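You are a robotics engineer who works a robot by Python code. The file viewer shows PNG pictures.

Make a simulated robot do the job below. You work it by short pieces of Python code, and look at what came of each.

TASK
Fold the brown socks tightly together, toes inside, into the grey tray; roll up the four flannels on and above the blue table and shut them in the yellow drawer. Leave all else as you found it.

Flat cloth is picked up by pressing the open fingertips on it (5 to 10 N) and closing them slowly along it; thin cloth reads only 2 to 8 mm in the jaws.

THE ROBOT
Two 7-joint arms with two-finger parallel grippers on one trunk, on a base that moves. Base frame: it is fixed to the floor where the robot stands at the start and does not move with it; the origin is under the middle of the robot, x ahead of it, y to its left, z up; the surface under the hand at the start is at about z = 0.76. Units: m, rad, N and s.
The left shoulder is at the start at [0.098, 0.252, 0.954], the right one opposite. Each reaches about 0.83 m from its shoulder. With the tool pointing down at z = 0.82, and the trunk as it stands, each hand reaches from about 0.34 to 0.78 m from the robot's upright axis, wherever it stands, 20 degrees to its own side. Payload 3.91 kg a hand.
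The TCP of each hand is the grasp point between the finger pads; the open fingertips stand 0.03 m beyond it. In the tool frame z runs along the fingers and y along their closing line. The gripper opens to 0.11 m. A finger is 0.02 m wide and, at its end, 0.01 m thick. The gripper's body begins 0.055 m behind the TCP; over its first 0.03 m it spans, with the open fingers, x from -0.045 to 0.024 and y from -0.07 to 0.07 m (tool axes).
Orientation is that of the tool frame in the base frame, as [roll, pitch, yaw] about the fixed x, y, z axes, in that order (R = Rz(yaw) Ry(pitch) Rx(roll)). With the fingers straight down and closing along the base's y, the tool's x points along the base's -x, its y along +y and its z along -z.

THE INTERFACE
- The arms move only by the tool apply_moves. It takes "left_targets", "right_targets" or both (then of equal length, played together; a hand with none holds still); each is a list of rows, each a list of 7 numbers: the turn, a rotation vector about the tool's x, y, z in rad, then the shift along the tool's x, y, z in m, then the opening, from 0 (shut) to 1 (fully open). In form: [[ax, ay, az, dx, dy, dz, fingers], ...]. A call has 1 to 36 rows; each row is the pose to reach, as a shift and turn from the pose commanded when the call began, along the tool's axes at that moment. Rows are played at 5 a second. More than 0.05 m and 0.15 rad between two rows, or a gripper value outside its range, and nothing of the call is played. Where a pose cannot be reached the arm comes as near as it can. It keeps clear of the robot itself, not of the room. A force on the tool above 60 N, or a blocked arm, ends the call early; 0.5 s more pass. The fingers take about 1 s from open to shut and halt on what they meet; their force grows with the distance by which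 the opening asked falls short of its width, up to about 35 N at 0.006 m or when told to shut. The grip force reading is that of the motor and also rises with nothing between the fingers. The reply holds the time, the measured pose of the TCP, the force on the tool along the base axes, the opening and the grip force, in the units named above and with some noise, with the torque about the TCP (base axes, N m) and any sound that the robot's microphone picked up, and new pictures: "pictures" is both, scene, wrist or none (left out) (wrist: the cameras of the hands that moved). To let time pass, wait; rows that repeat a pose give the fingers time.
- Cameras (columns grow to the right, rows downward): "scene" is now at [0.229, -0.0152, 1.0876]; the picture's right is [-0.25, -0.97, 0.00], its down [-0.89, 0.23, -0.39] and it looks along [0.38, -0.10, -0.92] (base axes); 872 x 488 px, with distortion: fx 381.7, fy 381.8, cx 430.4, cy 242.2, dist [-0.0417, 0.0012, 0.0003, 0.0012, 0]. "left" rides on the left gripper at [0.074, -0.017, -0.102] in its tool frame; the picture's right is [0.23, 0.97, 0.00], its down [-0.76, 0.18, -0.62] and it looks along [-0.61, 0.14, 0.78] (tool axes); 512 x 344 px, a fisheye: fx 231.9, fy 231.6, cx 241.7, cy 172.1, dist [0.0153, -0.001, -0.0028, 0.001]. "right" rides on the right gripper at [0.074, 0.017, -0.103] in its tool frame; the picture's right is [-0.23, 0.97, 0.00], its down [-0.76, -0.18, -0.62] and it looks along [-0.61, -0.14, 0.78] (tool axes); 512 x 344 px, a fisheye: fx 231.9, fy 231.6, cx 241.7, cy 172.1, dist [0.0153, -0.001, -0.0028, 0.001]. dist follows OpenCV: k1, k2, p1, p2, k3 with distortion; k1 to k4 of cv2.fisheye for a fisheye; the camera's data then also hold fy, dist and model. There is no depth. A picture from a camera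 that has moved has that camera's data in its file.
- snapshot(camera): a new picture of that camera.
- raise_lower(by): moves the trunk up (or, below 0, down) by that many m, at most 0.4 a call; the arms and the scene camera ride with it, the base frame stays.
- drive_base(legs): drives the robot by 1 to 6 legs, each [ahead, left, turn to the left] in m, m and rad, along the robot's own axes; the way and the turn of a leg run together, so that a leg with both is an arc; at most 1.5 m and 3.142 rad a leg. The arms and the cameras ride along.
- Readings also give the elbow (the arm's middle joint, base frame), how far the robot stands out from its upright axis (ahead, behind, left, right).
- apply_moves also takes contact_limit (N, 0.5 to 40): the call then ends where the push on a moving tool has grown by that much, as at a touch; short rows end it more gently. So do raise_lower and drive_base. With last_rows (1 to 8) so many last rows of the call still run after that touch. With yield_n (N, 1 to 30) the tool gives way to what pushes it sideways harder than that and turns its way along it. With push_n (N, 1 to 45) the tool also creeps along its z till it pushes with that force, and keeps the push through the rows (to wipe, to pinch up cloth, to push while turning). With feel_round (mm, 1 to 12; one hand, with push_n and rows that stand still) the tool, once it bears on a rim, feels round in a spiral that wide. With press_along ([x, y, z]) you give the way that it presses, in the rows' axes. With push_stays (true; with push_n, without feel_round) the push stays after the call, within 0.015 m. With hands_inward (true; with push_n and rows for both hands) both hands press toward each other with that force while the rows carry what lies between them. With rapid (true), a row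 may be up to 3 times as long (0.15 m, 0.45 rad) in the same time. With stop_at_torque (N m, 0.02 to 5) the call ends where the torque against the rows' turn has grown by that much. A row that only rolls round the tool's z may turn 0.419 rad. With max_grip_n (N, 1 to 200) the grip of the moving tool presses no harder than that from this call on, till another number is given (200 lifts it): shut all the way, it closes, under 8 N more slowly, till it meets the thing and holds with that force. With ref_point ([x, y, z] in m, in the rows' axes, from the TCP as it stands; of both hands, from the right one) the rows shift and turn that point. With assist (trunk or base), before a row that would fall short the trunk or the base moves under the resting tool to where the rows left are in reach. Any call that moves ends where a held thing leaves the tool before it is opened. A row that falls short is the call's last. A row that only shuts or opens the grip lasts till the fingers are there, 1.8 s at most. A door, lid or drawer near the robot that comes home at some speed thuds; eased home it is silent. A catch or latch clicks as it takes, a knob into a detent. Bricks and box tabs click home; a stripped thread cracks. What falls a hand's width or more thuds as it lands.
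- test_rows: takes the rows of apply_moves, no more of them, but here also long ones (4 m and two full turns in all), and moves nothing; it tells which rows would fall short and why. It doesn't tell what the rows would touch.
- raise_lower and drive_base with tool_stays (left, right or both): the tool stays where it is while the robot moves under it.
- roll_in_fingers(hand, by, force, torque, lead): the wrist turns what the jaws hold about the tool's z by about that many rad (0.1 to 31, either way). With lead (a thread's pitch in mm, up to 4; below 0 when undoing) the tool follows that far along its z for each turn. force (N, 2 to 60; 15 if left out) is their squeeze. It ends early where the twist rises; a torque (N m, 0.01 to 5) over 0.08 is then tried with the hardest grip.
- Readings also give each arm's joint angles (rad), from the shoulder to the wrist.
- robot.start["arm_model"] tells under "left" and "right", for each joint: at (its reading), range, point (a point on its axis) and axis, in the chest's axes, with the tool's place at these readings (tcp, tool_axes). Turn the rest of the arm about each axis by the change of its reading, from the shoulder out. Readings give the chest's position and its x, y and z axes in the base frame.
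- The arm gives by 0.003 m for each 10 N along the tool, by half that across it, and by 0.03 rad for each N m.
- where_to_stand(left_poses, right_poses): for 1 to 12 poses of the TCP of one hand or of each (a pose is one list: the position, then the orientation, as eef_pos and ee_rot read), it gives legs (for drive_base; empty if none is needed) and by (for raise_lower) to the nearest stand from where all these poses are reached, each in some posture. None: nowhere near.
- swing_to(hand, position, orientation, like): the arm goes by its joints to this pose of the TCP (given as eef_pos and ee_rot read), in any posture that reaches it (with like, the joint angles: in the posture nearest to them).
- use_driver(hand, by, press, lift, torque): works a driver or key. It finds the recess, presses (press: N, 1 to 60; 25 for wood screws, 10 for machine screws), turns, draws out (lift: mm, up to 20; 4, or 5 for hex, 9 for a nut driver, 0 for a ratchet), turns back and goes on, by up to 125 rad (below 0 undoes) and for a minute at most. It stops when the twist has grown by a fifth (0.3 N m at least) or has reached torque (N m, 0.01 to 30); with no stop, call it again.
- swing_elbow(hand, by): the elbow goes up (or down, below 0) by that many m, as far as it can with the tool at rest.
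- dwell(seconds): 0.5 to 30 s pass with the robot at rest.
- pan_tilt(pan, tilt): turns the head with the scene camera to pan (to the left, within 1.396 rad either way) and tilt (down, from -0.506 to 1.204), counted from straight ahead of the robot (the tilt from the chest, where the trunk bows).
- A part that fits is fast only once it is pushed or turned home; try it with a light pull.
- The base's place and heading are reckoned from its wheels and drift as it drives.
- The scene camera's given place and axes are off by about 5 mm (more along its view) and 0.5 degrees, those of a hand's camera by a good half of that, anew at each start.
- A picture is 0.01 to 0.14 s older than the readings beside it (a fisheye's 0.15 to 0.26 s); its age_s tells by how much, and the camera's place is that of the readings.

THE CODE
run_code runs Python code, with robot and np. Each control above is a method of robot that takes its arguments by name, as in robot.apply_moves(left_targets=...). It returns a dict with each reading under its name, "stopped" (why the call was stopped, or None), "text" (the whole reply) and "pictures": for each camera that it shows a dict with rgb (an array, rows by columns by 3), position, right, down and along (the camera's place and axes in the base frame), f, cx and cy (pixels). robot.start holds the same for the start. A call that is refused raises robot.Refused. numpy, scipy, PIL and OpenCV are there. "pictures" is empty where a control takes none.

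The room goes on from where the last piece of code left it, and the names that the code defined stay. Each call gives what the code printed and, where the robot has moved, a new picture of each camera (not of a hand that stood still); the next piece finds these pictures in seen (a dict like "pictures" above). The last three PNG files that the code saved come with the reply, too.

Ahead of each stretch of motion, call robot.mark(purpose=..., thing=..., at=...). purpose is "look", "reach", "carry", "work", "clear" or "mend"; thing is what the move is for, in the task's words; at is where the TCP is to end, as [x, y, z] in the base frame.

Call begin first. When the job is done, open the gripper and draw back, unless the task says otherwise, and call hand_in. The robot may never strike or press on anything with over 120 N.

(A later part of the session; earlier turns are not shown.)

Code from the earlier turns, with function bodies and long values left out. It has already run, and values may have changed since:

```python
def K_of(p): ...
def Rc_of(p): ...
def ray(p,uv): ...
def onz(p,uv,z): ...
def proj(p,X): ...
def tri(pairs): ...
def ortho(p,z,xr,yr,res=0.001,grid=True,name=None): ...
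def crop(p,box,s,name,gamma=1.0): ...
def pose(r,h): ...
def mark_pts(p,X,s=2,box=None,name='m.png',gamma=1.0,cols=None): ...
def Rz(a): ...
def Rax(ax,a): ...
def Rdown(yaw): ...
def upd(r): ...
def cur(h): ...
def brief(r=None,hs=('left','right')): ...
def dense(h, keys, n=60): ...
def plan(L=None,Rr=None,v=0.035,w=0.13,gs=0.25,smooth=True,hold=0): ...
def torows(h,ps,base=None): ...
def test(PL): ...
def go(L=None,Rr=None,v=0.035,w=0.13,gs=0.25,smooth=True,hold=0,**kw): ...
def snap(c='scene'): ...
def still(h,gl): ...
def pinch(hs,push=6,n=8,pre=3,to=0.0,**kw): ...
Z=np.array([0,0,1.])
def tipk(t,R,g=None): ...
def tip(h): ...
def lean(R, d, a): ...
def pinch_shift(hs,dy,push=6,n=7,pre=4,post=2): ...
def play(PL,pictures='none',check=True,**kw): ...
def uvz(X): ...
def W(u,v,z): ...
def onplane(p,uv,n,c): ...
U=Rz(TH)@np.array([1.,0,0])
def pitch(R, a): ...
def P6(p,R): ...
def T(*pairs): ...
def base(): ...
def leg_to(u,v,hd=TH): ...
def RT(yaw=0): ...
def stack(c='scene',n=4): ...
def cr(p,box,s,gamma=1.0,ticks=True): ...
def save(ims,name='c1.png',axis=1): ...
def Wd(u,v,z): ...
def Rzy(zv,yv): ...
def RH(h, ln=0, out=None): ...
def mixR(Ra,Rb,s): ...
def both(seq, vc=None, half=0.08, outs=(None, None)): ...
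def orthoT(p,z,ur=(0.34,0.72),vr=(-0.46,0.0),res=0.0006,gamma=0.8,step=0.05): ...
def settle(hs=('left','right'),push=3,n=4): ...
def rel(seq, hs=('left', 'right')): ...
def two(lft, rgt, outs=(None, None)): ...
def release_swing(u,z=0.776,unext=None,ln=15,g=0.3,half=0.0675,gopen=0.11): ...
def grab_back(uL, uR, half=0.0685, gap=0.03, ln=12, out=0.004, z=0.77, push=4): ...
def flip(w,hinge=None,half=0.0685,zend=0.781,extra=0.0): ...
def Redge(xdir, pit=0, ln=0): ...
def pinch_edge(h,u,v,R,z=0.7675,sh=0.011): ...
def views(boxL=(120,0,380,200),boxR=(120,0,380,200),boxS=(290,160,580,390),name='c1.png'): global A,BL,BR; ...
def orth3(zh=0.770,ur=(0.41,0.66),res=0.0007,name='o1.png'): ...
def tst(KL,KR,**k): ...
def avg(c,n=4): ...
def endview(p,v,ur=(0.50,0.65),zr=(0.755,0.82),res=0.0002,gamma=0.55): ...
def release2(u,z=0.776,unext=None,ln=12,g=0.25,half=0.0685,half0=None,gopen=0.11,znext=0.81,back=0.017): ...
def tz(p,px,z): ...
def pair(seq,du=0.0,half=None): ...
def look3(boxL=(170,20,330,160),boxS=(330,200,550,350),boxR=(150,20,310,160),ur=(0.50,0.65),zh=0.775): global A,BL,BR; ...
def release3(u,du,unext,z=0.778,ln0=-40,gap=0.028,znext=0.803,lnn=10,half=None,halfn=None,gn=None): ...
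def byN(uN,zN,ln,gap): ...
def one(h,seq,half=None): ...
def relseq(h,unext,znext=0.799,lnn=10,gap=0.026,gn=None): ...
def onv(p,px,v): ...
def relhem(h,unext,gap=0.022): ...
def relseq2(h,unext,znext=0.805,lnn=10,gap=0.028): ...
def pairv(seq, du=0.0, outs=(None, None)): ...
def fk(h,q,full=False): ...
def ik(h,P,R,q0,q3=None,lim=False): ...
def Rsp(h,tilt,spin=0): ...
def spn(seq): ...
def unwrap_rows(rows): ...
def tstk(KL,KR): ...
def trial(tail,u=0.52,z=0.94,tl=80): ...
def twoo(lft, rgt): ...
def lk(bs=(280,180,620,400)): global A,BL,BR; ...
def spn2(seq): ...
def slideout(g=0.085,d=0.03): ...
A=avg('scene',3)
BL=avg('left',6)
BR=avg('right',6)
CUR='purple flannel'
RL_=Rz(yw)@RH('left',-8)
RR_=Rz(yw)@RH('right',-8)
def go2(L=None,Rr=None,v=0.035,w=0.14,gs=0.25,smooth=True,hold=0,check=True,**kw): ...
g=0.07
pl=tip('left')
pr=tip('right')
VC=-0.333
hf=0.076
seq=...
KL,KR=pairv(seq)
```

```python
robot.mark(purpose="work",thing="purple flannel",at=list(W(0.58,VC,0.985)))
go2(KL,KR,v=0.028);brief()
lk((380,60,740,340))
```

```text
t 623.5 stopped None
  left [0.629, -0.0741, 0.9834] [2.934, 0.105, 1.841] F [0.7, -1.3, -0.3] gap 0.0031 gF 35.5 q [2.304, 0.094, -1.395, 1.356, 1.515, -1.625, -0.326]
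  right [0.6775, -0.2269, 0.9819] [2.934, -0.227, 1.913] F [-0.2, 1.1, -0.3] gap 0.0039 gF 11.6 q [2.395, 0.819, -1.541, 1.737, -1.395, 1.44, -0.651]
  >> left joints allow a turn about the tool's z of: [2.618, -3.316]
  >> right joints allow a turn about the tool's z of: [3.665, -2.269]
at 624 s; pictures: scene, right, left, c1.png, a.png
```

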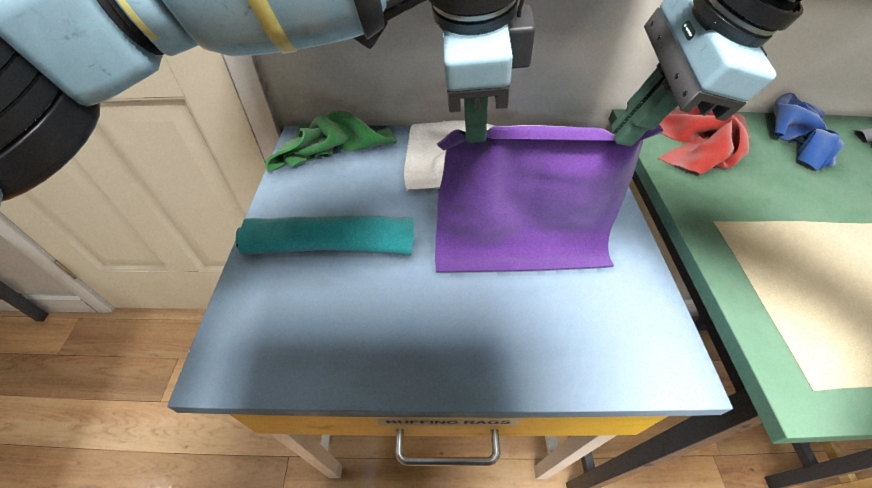

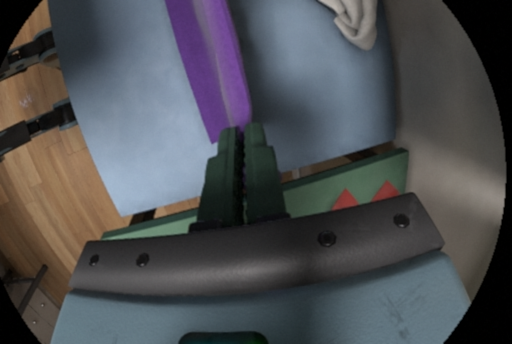

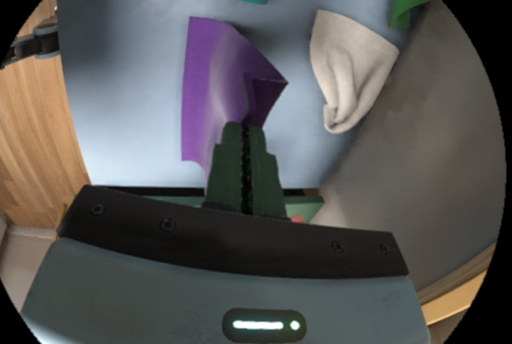

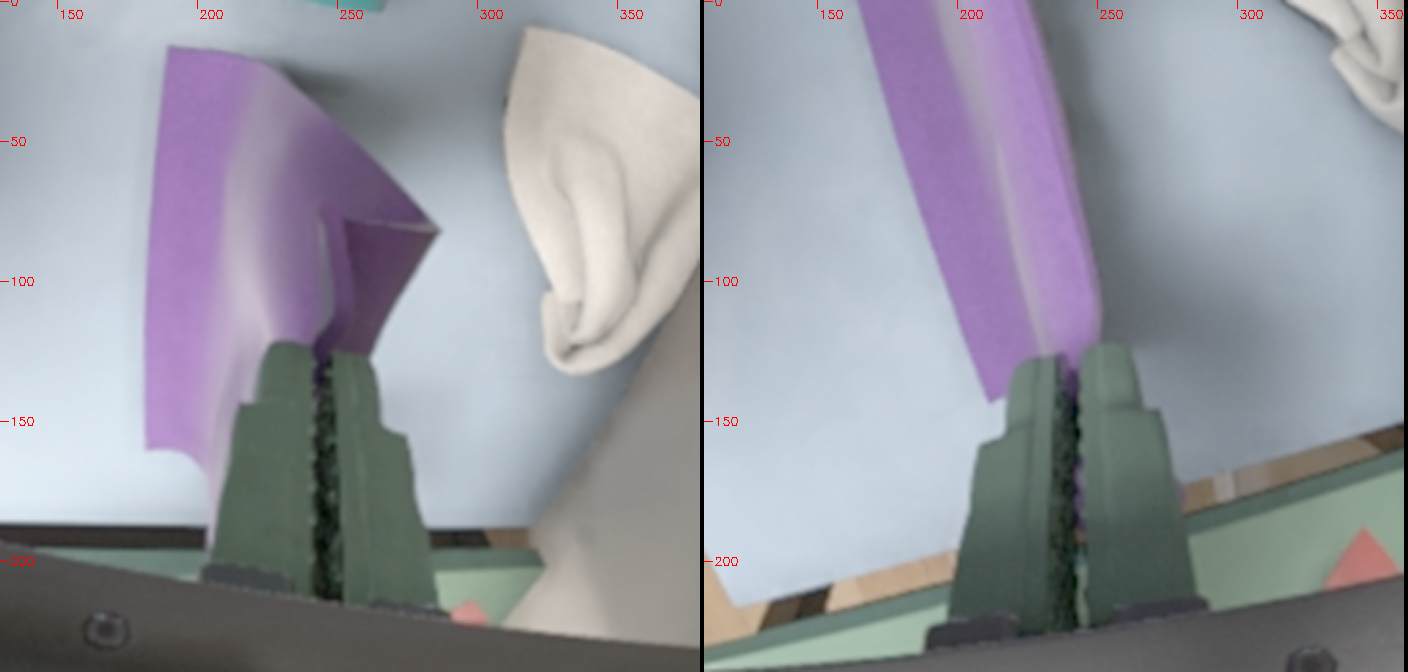

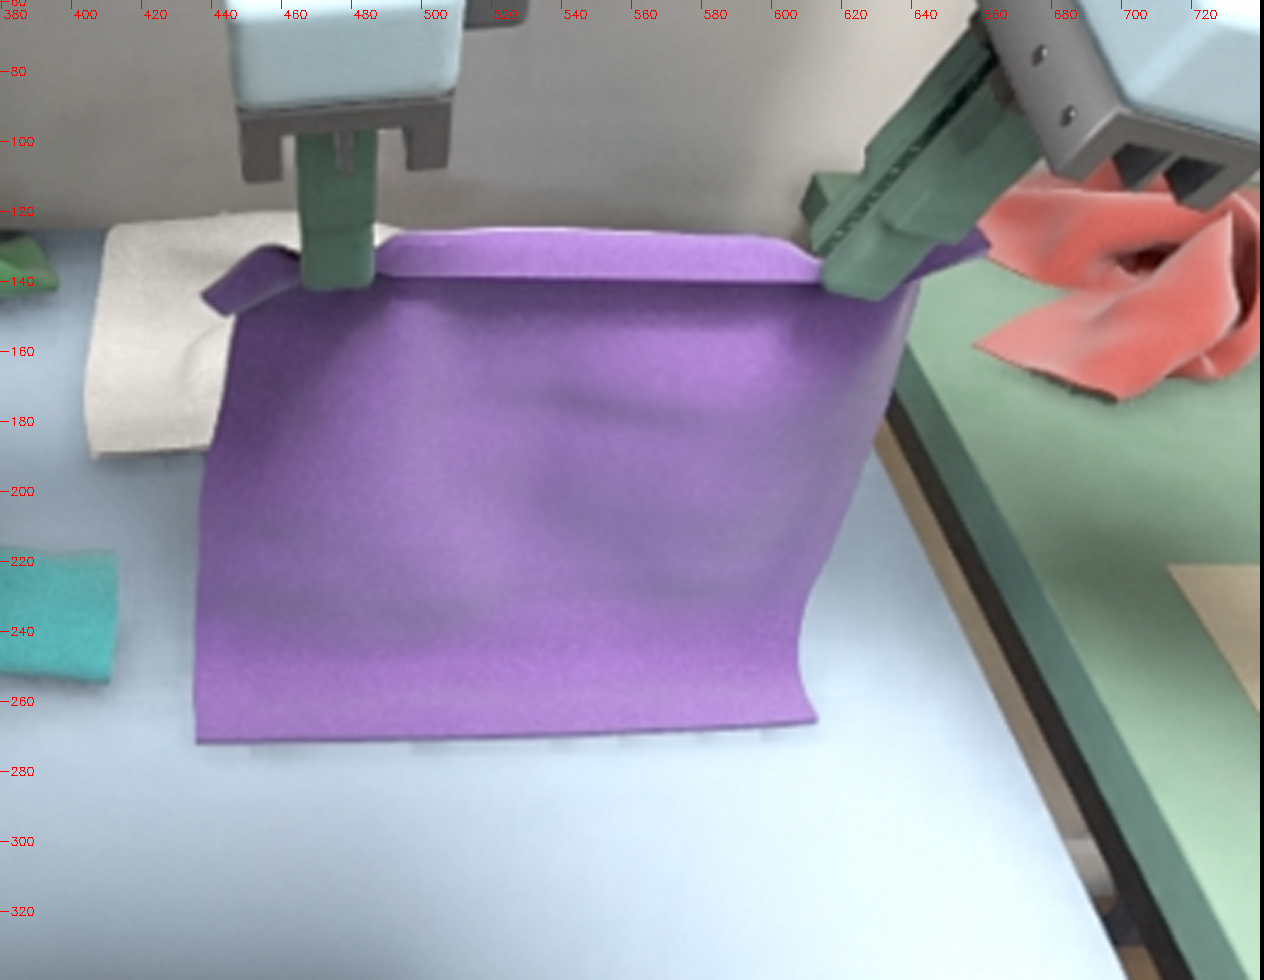

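```python
print(tz(A,(436,272),0.771),tz(A,(613,266),0.771),tz(BL,(189,16),0.765),tz(BL,(181,160),0.765),tz(BR,(211,143),0.765),uvz(tip('left')),uvz(tip('right')))
```

```text
[ 0.5476 -0.2178  0.771 ] [ 0.5587 -0.4674  0.771 ] [ 0.5444 -0.2143  0.765 ] [ 0.5547 -0.4589  0.765 ] [ 0.5562 -0.459   0.765 ] [ 0.5851 -0.2576  0.9581] [ 0.5867 -0.4091  0.9571]
at 624 s; pictures: none, as the robot has not moved
```

```python
def layhem(trL,trR,u0=0.585):
    # lay the hanging cloth back over its trailing end; trL,trR = measured trailing lengths
    base_=[(-0.035,-0.020,-11),(-0.079,-0.043,-9),(-0.109,-0.068,-6),(-0.143,-0.109,-4)]
    out={}
    for h,tr,sg in(('left',trL,1),('right',trR,-1)):
        u,v,z=uvz(tip(h));d=tr-0.0405   # surplus cloth
        Lb=(z-0.958)+d                   # surplus body length
        rows=[(u+b[0]-Lb*k,v,z+b[1]+0.85*d*(1-k*0.6)-(z-0.958)*k*0.6,b[2],0) for b,k in zip(base_,(0.1,0.4,0.6,0.9))]
        ue=u-0.180-Lb*1.2
        rows+=[(ue+0.014,v,0.812,-3,0),(ue,v,0.787,-4,0),(ue-0.002,v,0.785,-4,0.14),(ue+0.002,v,0.80,-3,0.24),(ue+0.025,v+sg*0.004,0.826,0,0.27)]
        out[h]=rows
    return out['left'],out['right']
L,R=layhem(0.0405,0.031);print(np.round(L,3),np.round(R,3))
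KL,KR=two(L,R)
KL+=[tipk(W(0.515,-0.232,0.835),Rsp('left',8,25),0.275),tipk(W(0.558,-0.223,0.805),Rsp('left',8,0),0.275)]
KR+=[tipk(W(0.525,-0.444,0.835),Rsp('right',10,25),0.275),tipk(W(0.568,-0.451,0.805),Rsp('right',10,0),0.275)]
print(tst(KL,KR))
robot.mark(purpose="work",thing="purple flannel",at=list(W(0.41,VC,0.81)))
go2(KL[:8],KR[:8],v=0.016,gs=0.08)
robot.mark(purpose="reach",thing="side edges of the purple flannel",at=list(W(0.56,VC,0.83)))
go2(KL[8:],KR[8:],v=0.03);brief()
lk((380,160,740,420));orth3(zh=0.770,ur=(0.36,0.62),res=0.0006)
```

```text
[[  0.55   -0.258   0.938 -11.      0.   ]
 [  0.506  -0.258   0.915  -9.      0.   ]
 [  0.476  -0.258   0.89   -6.      0.   ]
 [  0.442  -0.258   0.849  -4.      0.   ]
 [  0.419  -0.258   0.812  -3.      0.   ]
 [  0.405  -0.258   0.787  -4.      0.   ]
 [  0.403  -0.258   0.785  -4.      0.14 ]
 [  0.407  -0.258   0.8    -3.      0.24 ]
 [  0.43   -0.254   0.826   0.      0.27 ]] [[  0.553  -0.409   0.93  -11.      0.   ]
 [  0.512  -0.409   0.908  -9.      0.   ]
 [  0.484  -0.409   0.884  -6.      0.   ]
 [  0.453  -0.409   0.845  -4.      0.   ]
 [  0.433  -0.409   0.812  -3.      0.   ]
 [  0.419  -0.409   0.787  -4.      0.   ]
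 [  0.417  -0.409   0.785  -4.      0.14 ]
 [  0.421  -0.409   0.8    -3.      0.24 ]
 [  0.444  -0.413   0.826   0.      0.27 ]]
(23, 'every row is in reach')
t 632.2 stopped None
  left [0.5978, -0.0463, 0.8306] [3.004, 0.002, 0.3] F [-0.1, 0.4, -0.3] gap 0.03 gF 0.1 q [2.059, 0.225, -1.518, 1.461, 1.525, -1.463, -1.915]
  right [0.6762, -0.2693, 0.8305] [2.965, -0.003, -2.839] F [0.3, 0.0, 0.2] gap 0.0302 gF 0.0 q [2.152, 0.86, -1.648, 1.691, -1.457, 1.367, -2.328]
  >> left joints allow a turn about the tool's z of: [1.047, -4.887]
  >> right joints allow a turn about the tool's z of: [5.585, -0.698]
at 632 s; pictures: scene, right, left, c1.png, a.png, o1.png
```

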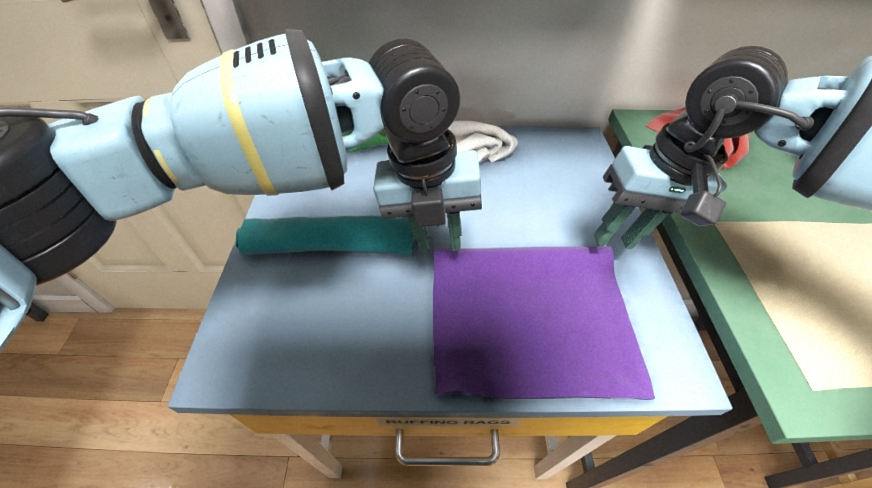

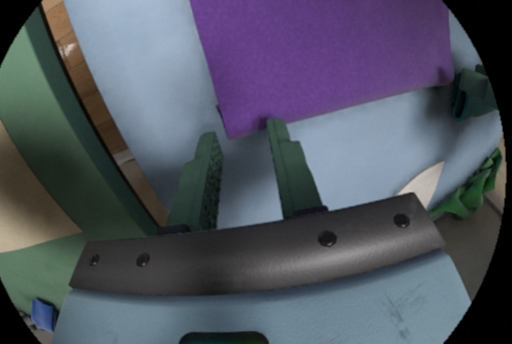

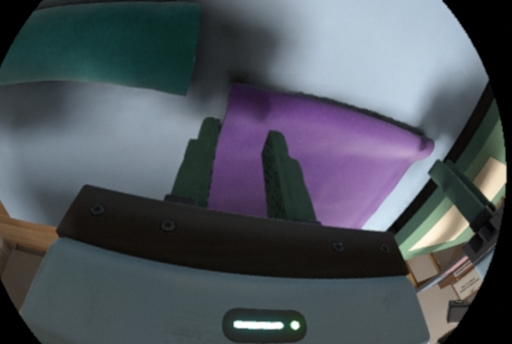

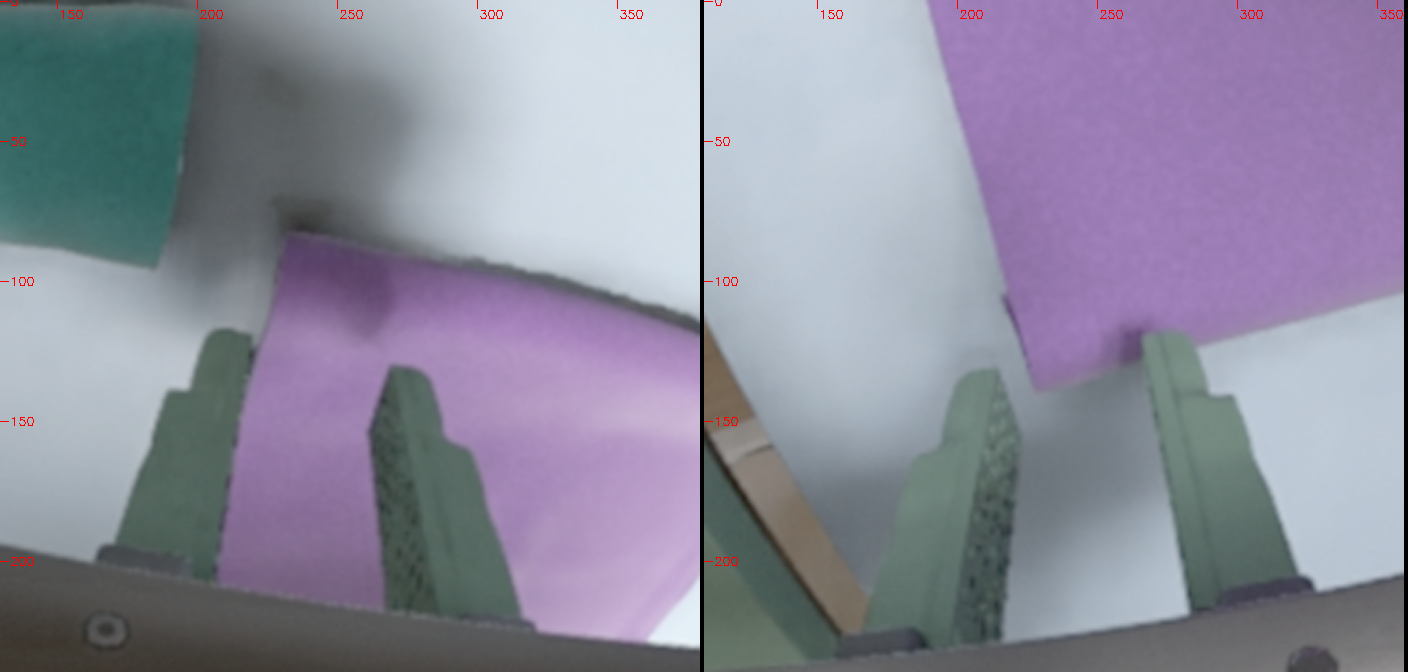

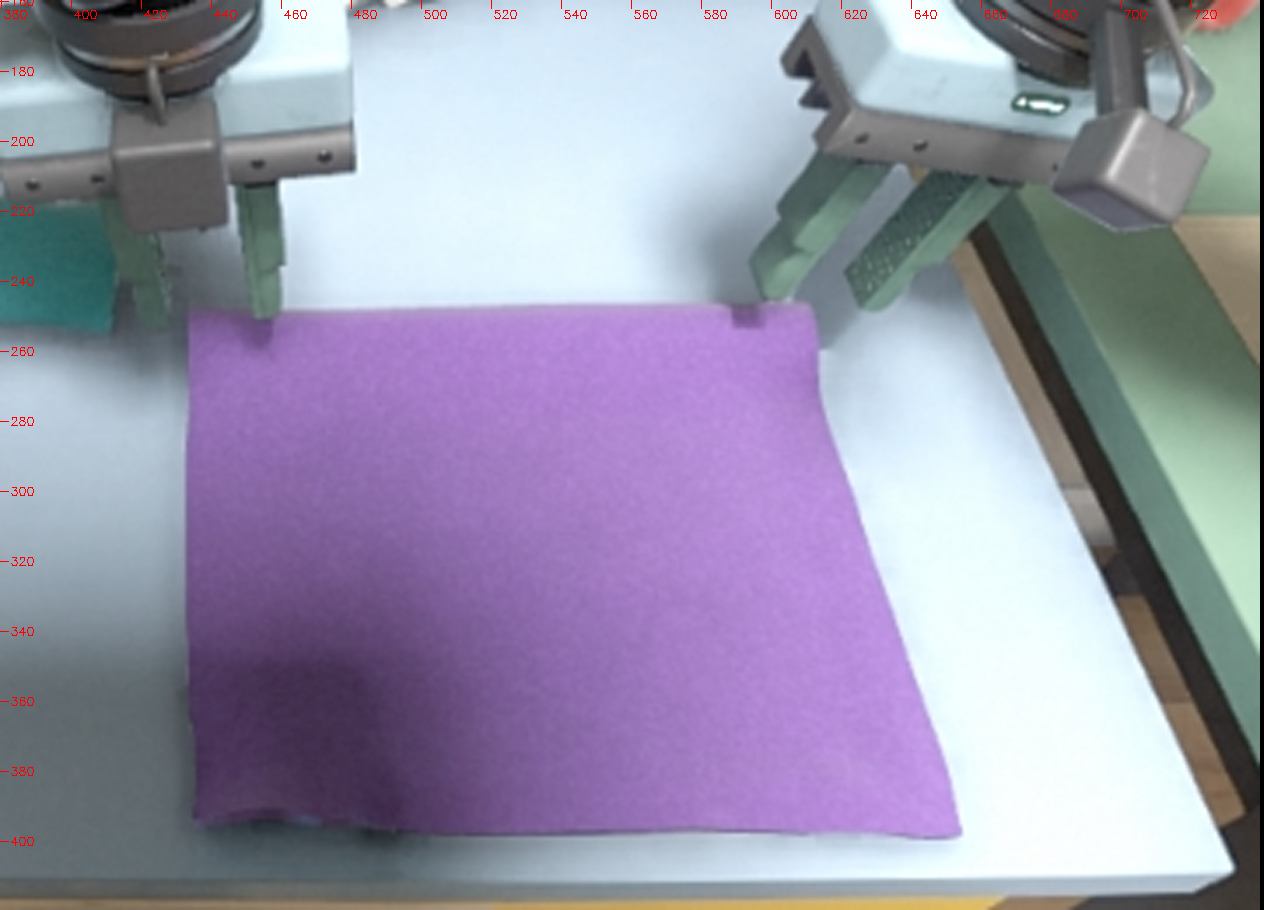

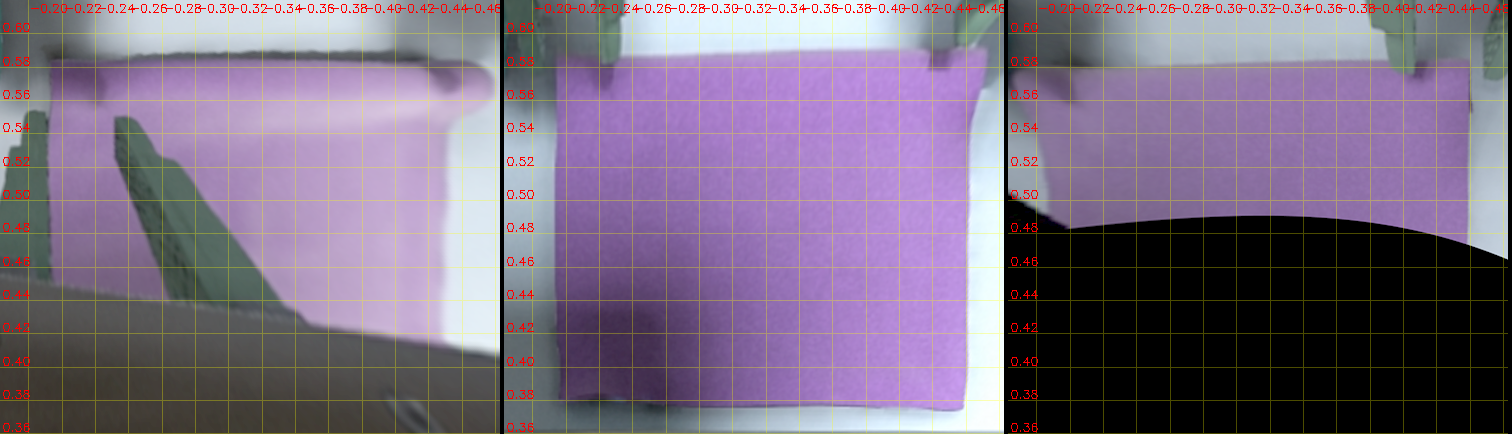

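```python
print(tz(BL,(232,83),0.773),tz(BR,(229,139),0.773),tz(BR,(216,105),0.765))
def sidepinch(uL,vL,uR,vR):
    KL=[tipk(W(uL,vL,0.785),Rsp('left',8,0),0.275),tipk(W(uL,vL,0.768),Rsp('left',8,0),0.275)]
    KR=[tipk(W(uR,vR,0.785),Rsp('right',9,0),0.275),tipk(W(uR,vR,0.7685),Rsp('right',9,0),0.275)]
    robot.mark(purpose="reach",thing="side edges of the "+CUR,at=list(W((uL+uR)/2,(vL+vR)/2,0.793)))
    go(KL,KR,v=0.014)
    r=pinch_shift(['left','right'],0.010,push=4);brief();print(uvz(tip('left')),uvz(tip('right')))
sidepinch(0.566,-0.2205,0.569,-0.451)
lk((380,160,740,420))
```

```text
[ 0.5844 -0.2126  0.773 ] [ 0.5823 -0.4589  0.773 ] [ 0.5546 -0.4612  0.765 ]
t 636.3 stopped None
  left [0.6074, -0.0519, 0.7966] [2.997, 0.003, 0.291] F [-0.7, -0.3, 6.6] gap 0.0045 gF 35.1 q [2.0, 0.188, -1.534, 1.389, 1.48, -1.419, -1.958]
  right [0.6741, -0.2587, 0.7937] [2.988, 0.005, -2.85] F [-0.2, -0.8, 4.6] gap 0.0045 gF 35.7 q [2.089, 0.822, -1.669, 1.679, -1.531, 1.312, -2.288]
  >> left joints allow a turn about the tool's z of: [1.047, -5.236]
  >> right joints allow a turn about the tool's z of: [5.236, -0.698]
[ 0.5656 -0.231   0.7709] [ 0.5692 -0.4405  0.768 ]
at 636 s; pictures: scene, right, left, c1.png, a.png
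```

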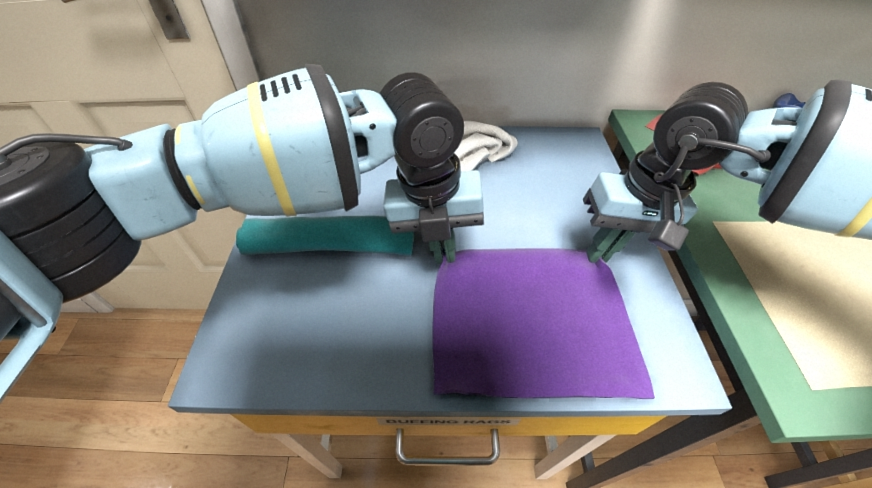

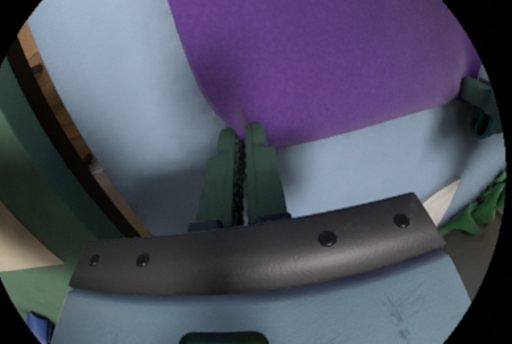

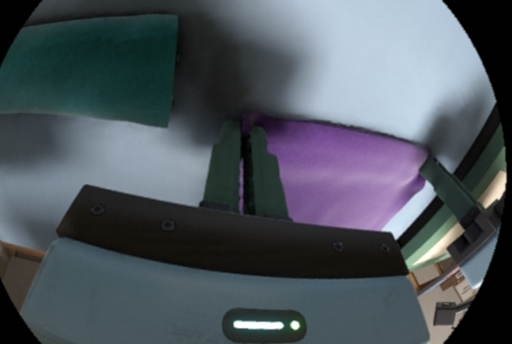

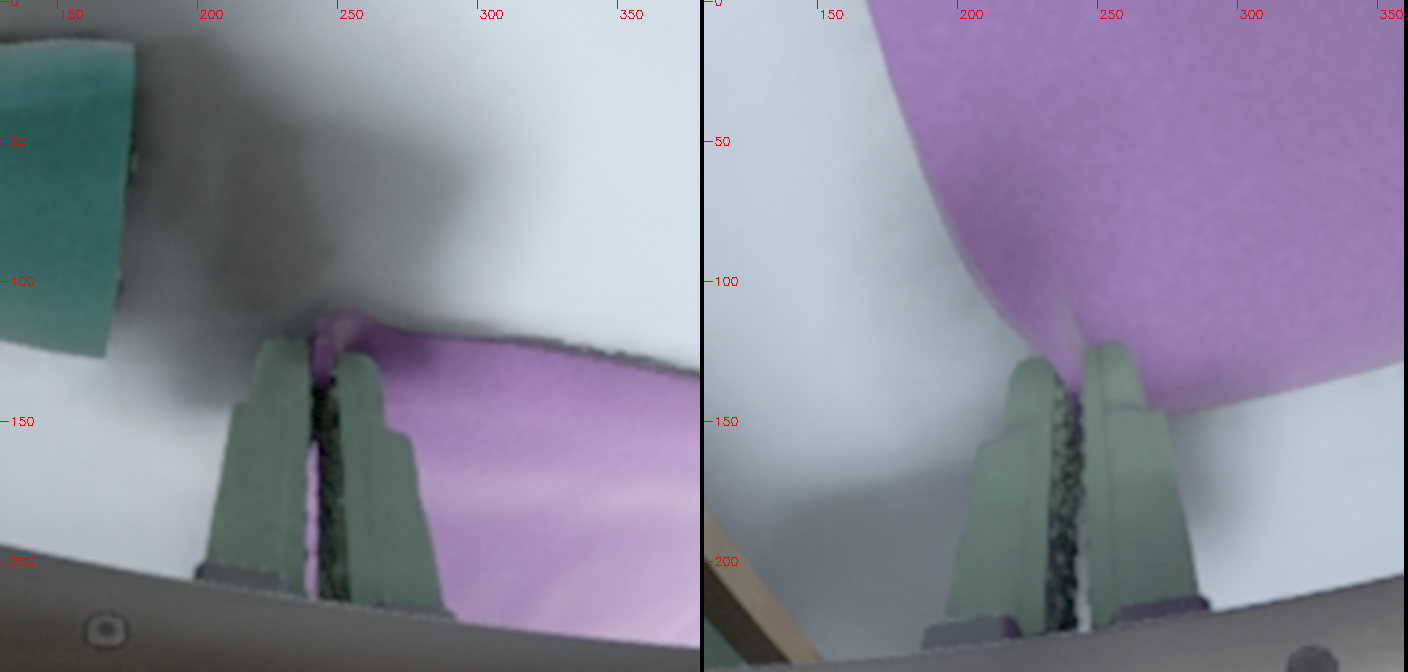

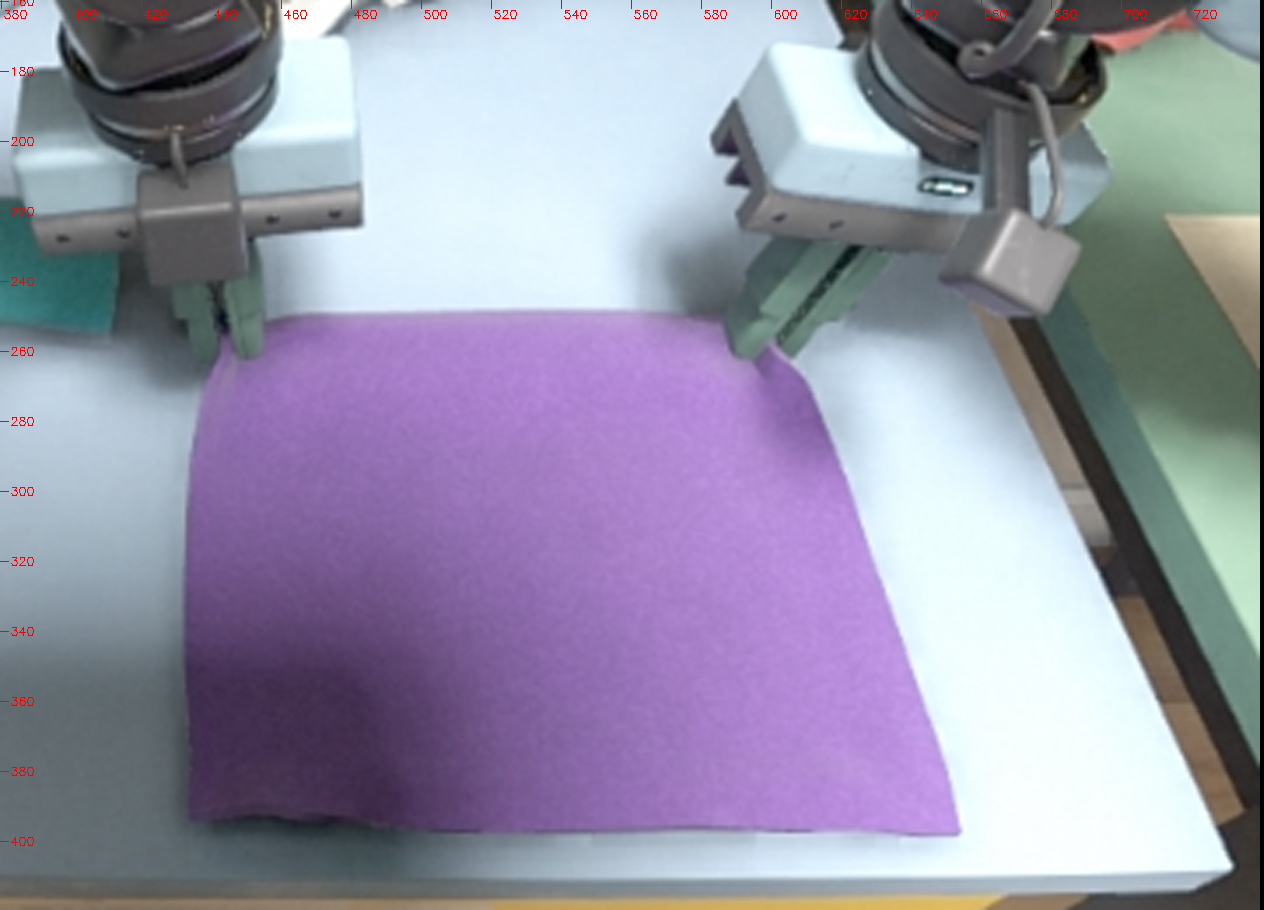

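```python
def windpath(uc,vend,tl_end=80):
    a=uvz(tip('left'));b=uvz(tip('right'));h0=np.linalg.norm(a-b)/2;vc=(a[1]+b[1])/2;um=(a[0]+b[0])/2
    f=lambda k:vc+(vend-vc)*k
    seq=[(um-0.004,vc,h0+0.0003,0.80,18,18,0,0,0),(um-0.015,f(0.02),h0+0.001,0.84,35,35,0,0,0),(0.535,f(0.10),h0+0.003,0.90,60,60,12,12,0),(0.52,f(0.2),h0+0.004,0.93,80,80,45,45,0),
      (0.52,f(0.32),h0+0.005,0.93,82,82,100,100,0),(0.52,f(0.44),h0+0.006,0.93,83,83,160,160,0),(0.52,f(0.55),h0+0.0065,0.93,83,83,220,220,0),(0.52,f(0.68),h0+0.007,0.92,83,81,280,280,0),
      ((0.52+uc)/2,f(0.86),h0+0.007,0.895,82,75,328,328,0),(uc,vend,h0+0.007,0.858,tl_end,66,348,348,0)]
    KL,KR=spn2(seq)
    KL[0]=tipk(W(a[0]*0.6+um*0.4-0.004,a[1],0.80),Rsp('left',18,0),0);KR[0]=tipk(W(b[0]*0.6+um*0.4-0.004,b[1],0.80),Rsp('right',18,0),0)
    return KL,KR,h0+0.007
vv=-0.062
KL,KR,hs_=windpath(0.578,vv);print(hs_)
def setdown(uc,vv,hs_,sp=356,tl=76):
    return spn2([(uc-0.002,vv,hs_,0.838,79,63,sp-6,sp-6,0),(uc-0.020,vv,hs_,0.823,78,60,sp-3,sp-3,0),(uc-0.041,vv,hs_,0.802,tl,57,sp-1,sp-1,0),(uc-0.062,vv,hs_,0.785,tl,54,sp,sp,0)])
SL,SR=setdown(0.578,vv,hs_)
try: print(go2(KL+SL,KR+SR,v=0.028,check='only'))
except Exception as e: print(e)
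```

```text
0.11179608822547674
55
at 636 s; pictures: scene
```

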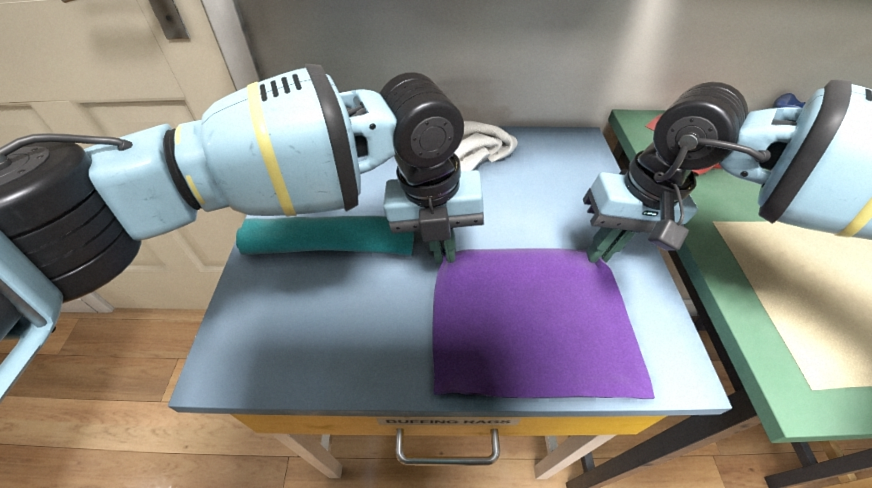

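```python
robot.mark(purpose="work",thing="purple flannel",at=list(W(0.578,vv,0.86)))
go2(KL,KR,v=0.028,w=0.143);brief()
lk((140,120,520,380))
```

```text
t 647.2 stopped None
  left [0.5316, 0.2404, 0.8634] [1.754, -0.211, 0.255] F [0.4, 0.2, -0.2] gap 0.0025 gF 35.3 q [1.522, 0.967, -1.016, 1.276, 2.646, -1.344, 2.882]
  right [0.6107, -0.0197, 0.869] [1.998, 0.195, -2.757] F [-0.8, -0.1, 0.0] gap 0.0031 gF 34.7 q [2.45, 0.38, -2.335, 1.566, 0.552, 0.555, 2.416]
  >> left joints allow a turn about the tool's z of: [6.283, -0.175]
  >> right joints allow a turn about the tool's z of: [0.698, -6.283]
at 647 s; pictures: scene, right, left, c1.png, a.png
```

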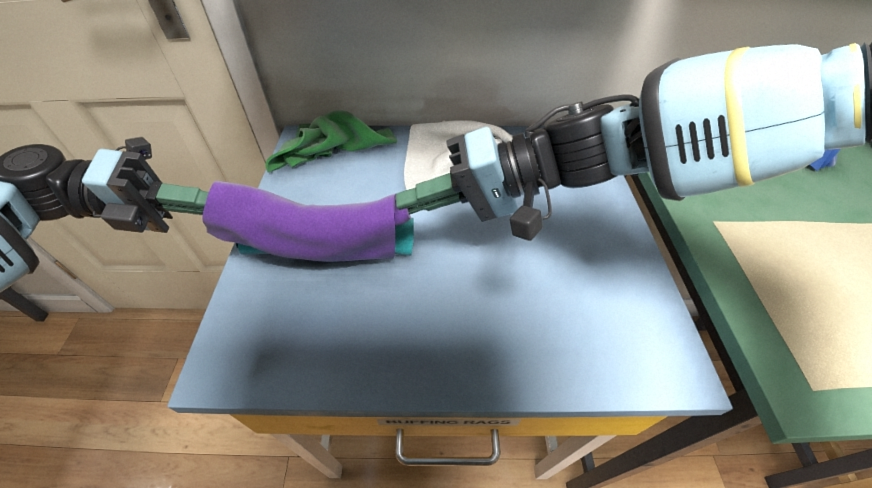

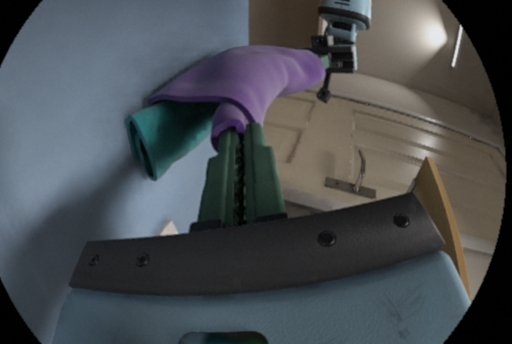

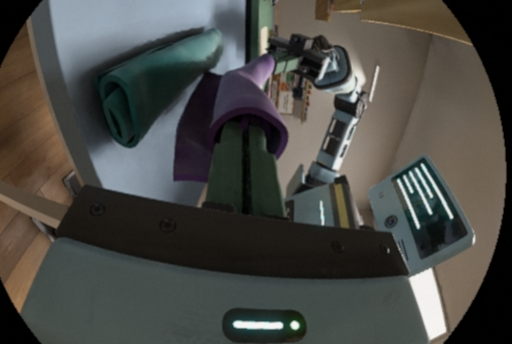

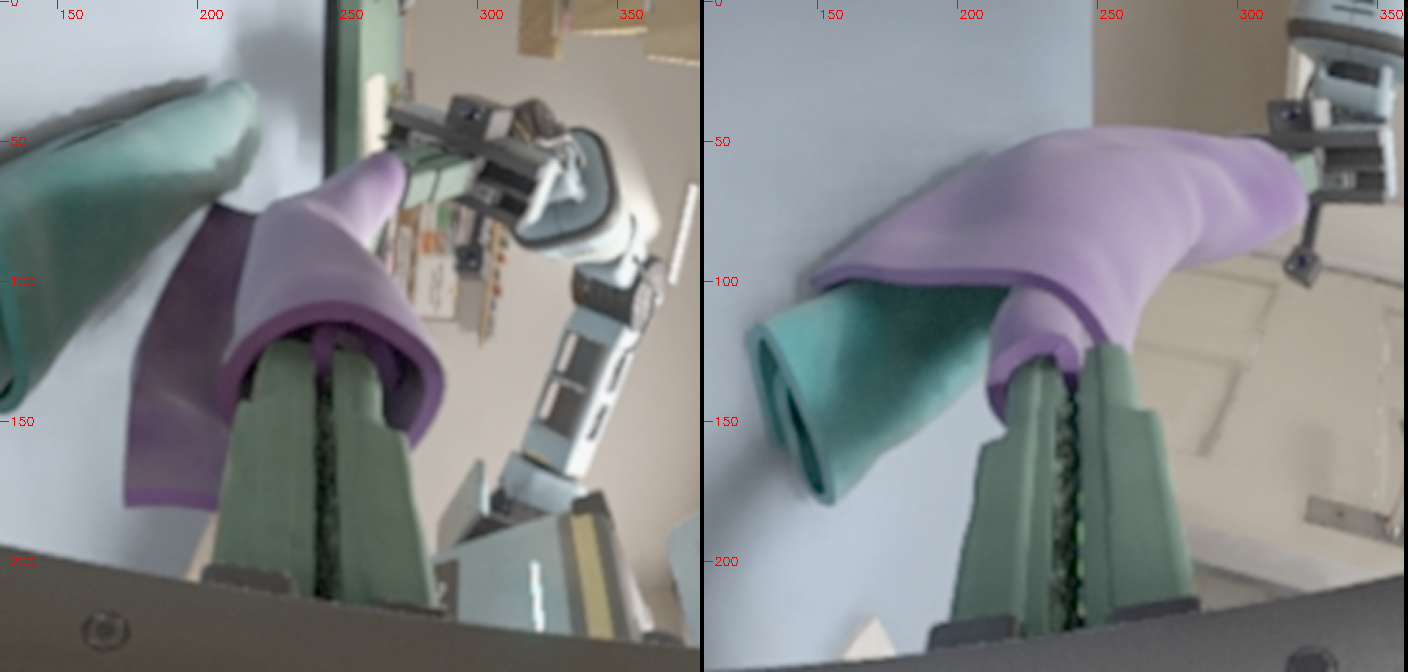

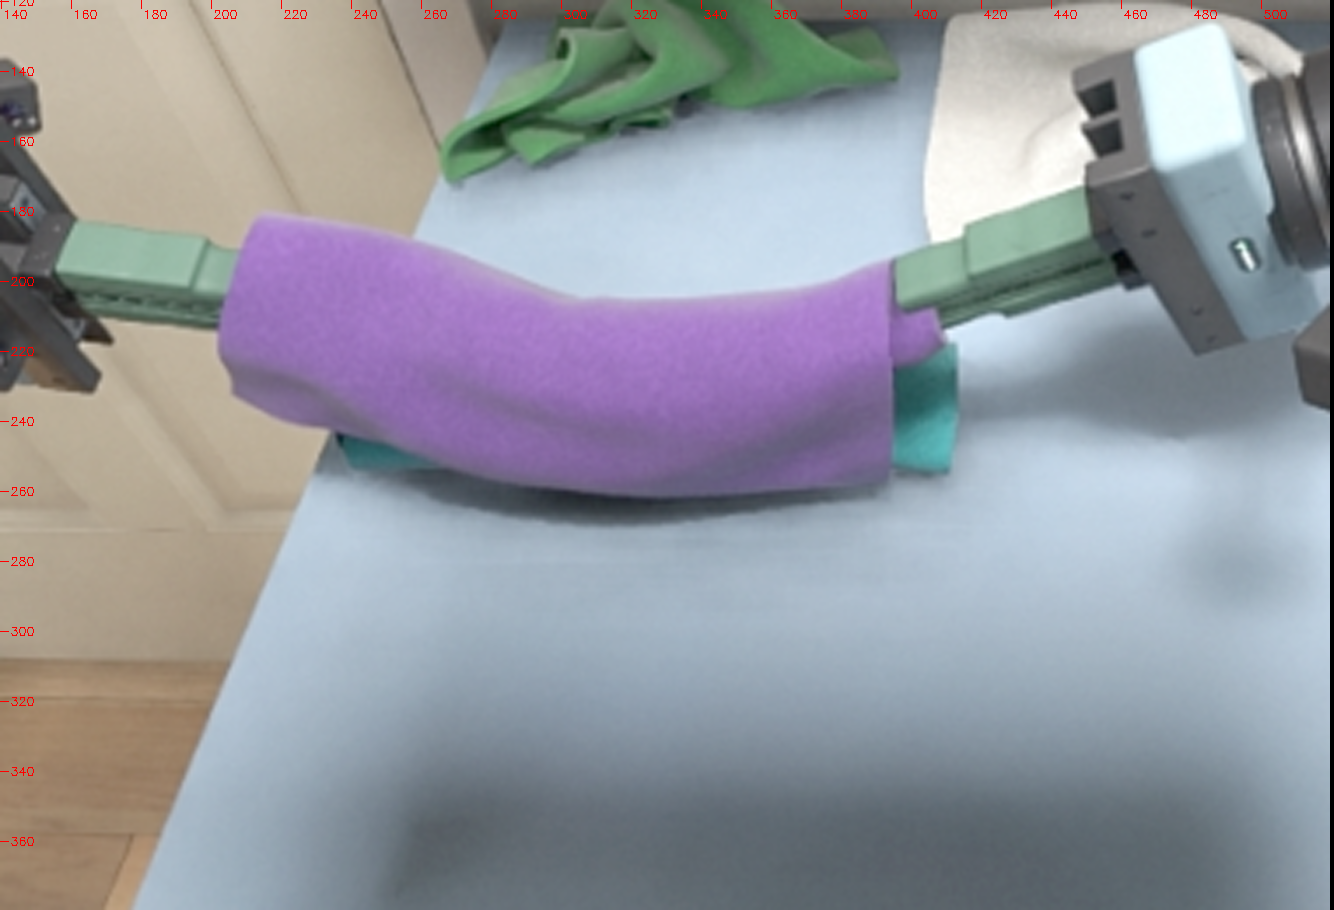

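```python
print(T((A,(206,232)),(BL,(174,178))),T((A,(394,257)),(BR,(148,98))),T((A,(394,257)),(BL,(206,73))))
print(uvz(tip('left')),uvz(tip('right')))
```

```text
(array([0.5718, 0.0887, 0.8271]), [array([ 0.7, -0.5]), array([-0.4,  1.8])]) (array([ 0.5662, -0.1603,  0.7725]), [array([1.2, 3.5]), array([4.8, 3.7])]) (array([ 0.5702, -0.1565,  0.7693]), [array([-1.1,  2.5]), array([ 1.6, -2.1])])
[0.5786 0.0489 0.8588] [ 0.5783 -0.1736  0.8584]
at 647 s; pictures: none, as the robot has not moved
```

```python
vv=-0.072;h2=hs_+0.0015
def sd(sr): return spn2([(0.568,-0.066,h2,0.846,79,64,352,358,0),(0.550,vv,h2,0.826,78,60,355,(358+sr)/2,0),(0.531,vv,h2,0.803,76,57,356,sr-2,0),(0.513,vv,h2,0.785,76,54,357,sr,0)])
for sr in (380,372,364):
    SL,SR=sd(sr)
    try: go2(SL,SR,v=0.012,check='only');print('ok',sr);break
    except Exception as e: print(sr,str(e)[:200])
robot.mark(purpose="carry",thing="purple flannel roll",at=list(W(0.513,vv,0.80)))
go2(SL,SR,v=0.012);brief()
lk((140,160,520,400))
```

```text
ok 380
t 650.3 stopped None
  left [0.4713, 0.2134, 0.7911] [1.811, -0.052, 0.282] F [0.4, 0.5, -0.4] gap 0.0025 gF 34.7 q [1.328, 1.093, -1.052, 1.496, 2.644, -1.185, 2.904]
  right [0.5501, -0.0476, 0.7998] [2.23, -0.283, -3.053] F [-0.4, -0.3, 0.6] gap 0.0031 gF 35.3 q [2.505, 0.323, -2.485, 1.799, 0.735, 0.332, 2.759]
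  >> left joints allow a turn about the tool's z of: [6.283, -0.175]
  >> right joints allow a turn about the tool's z of: [0.349, -6.283]
at 650 s; pictures: scene, right, left, c1.png, a.png
```

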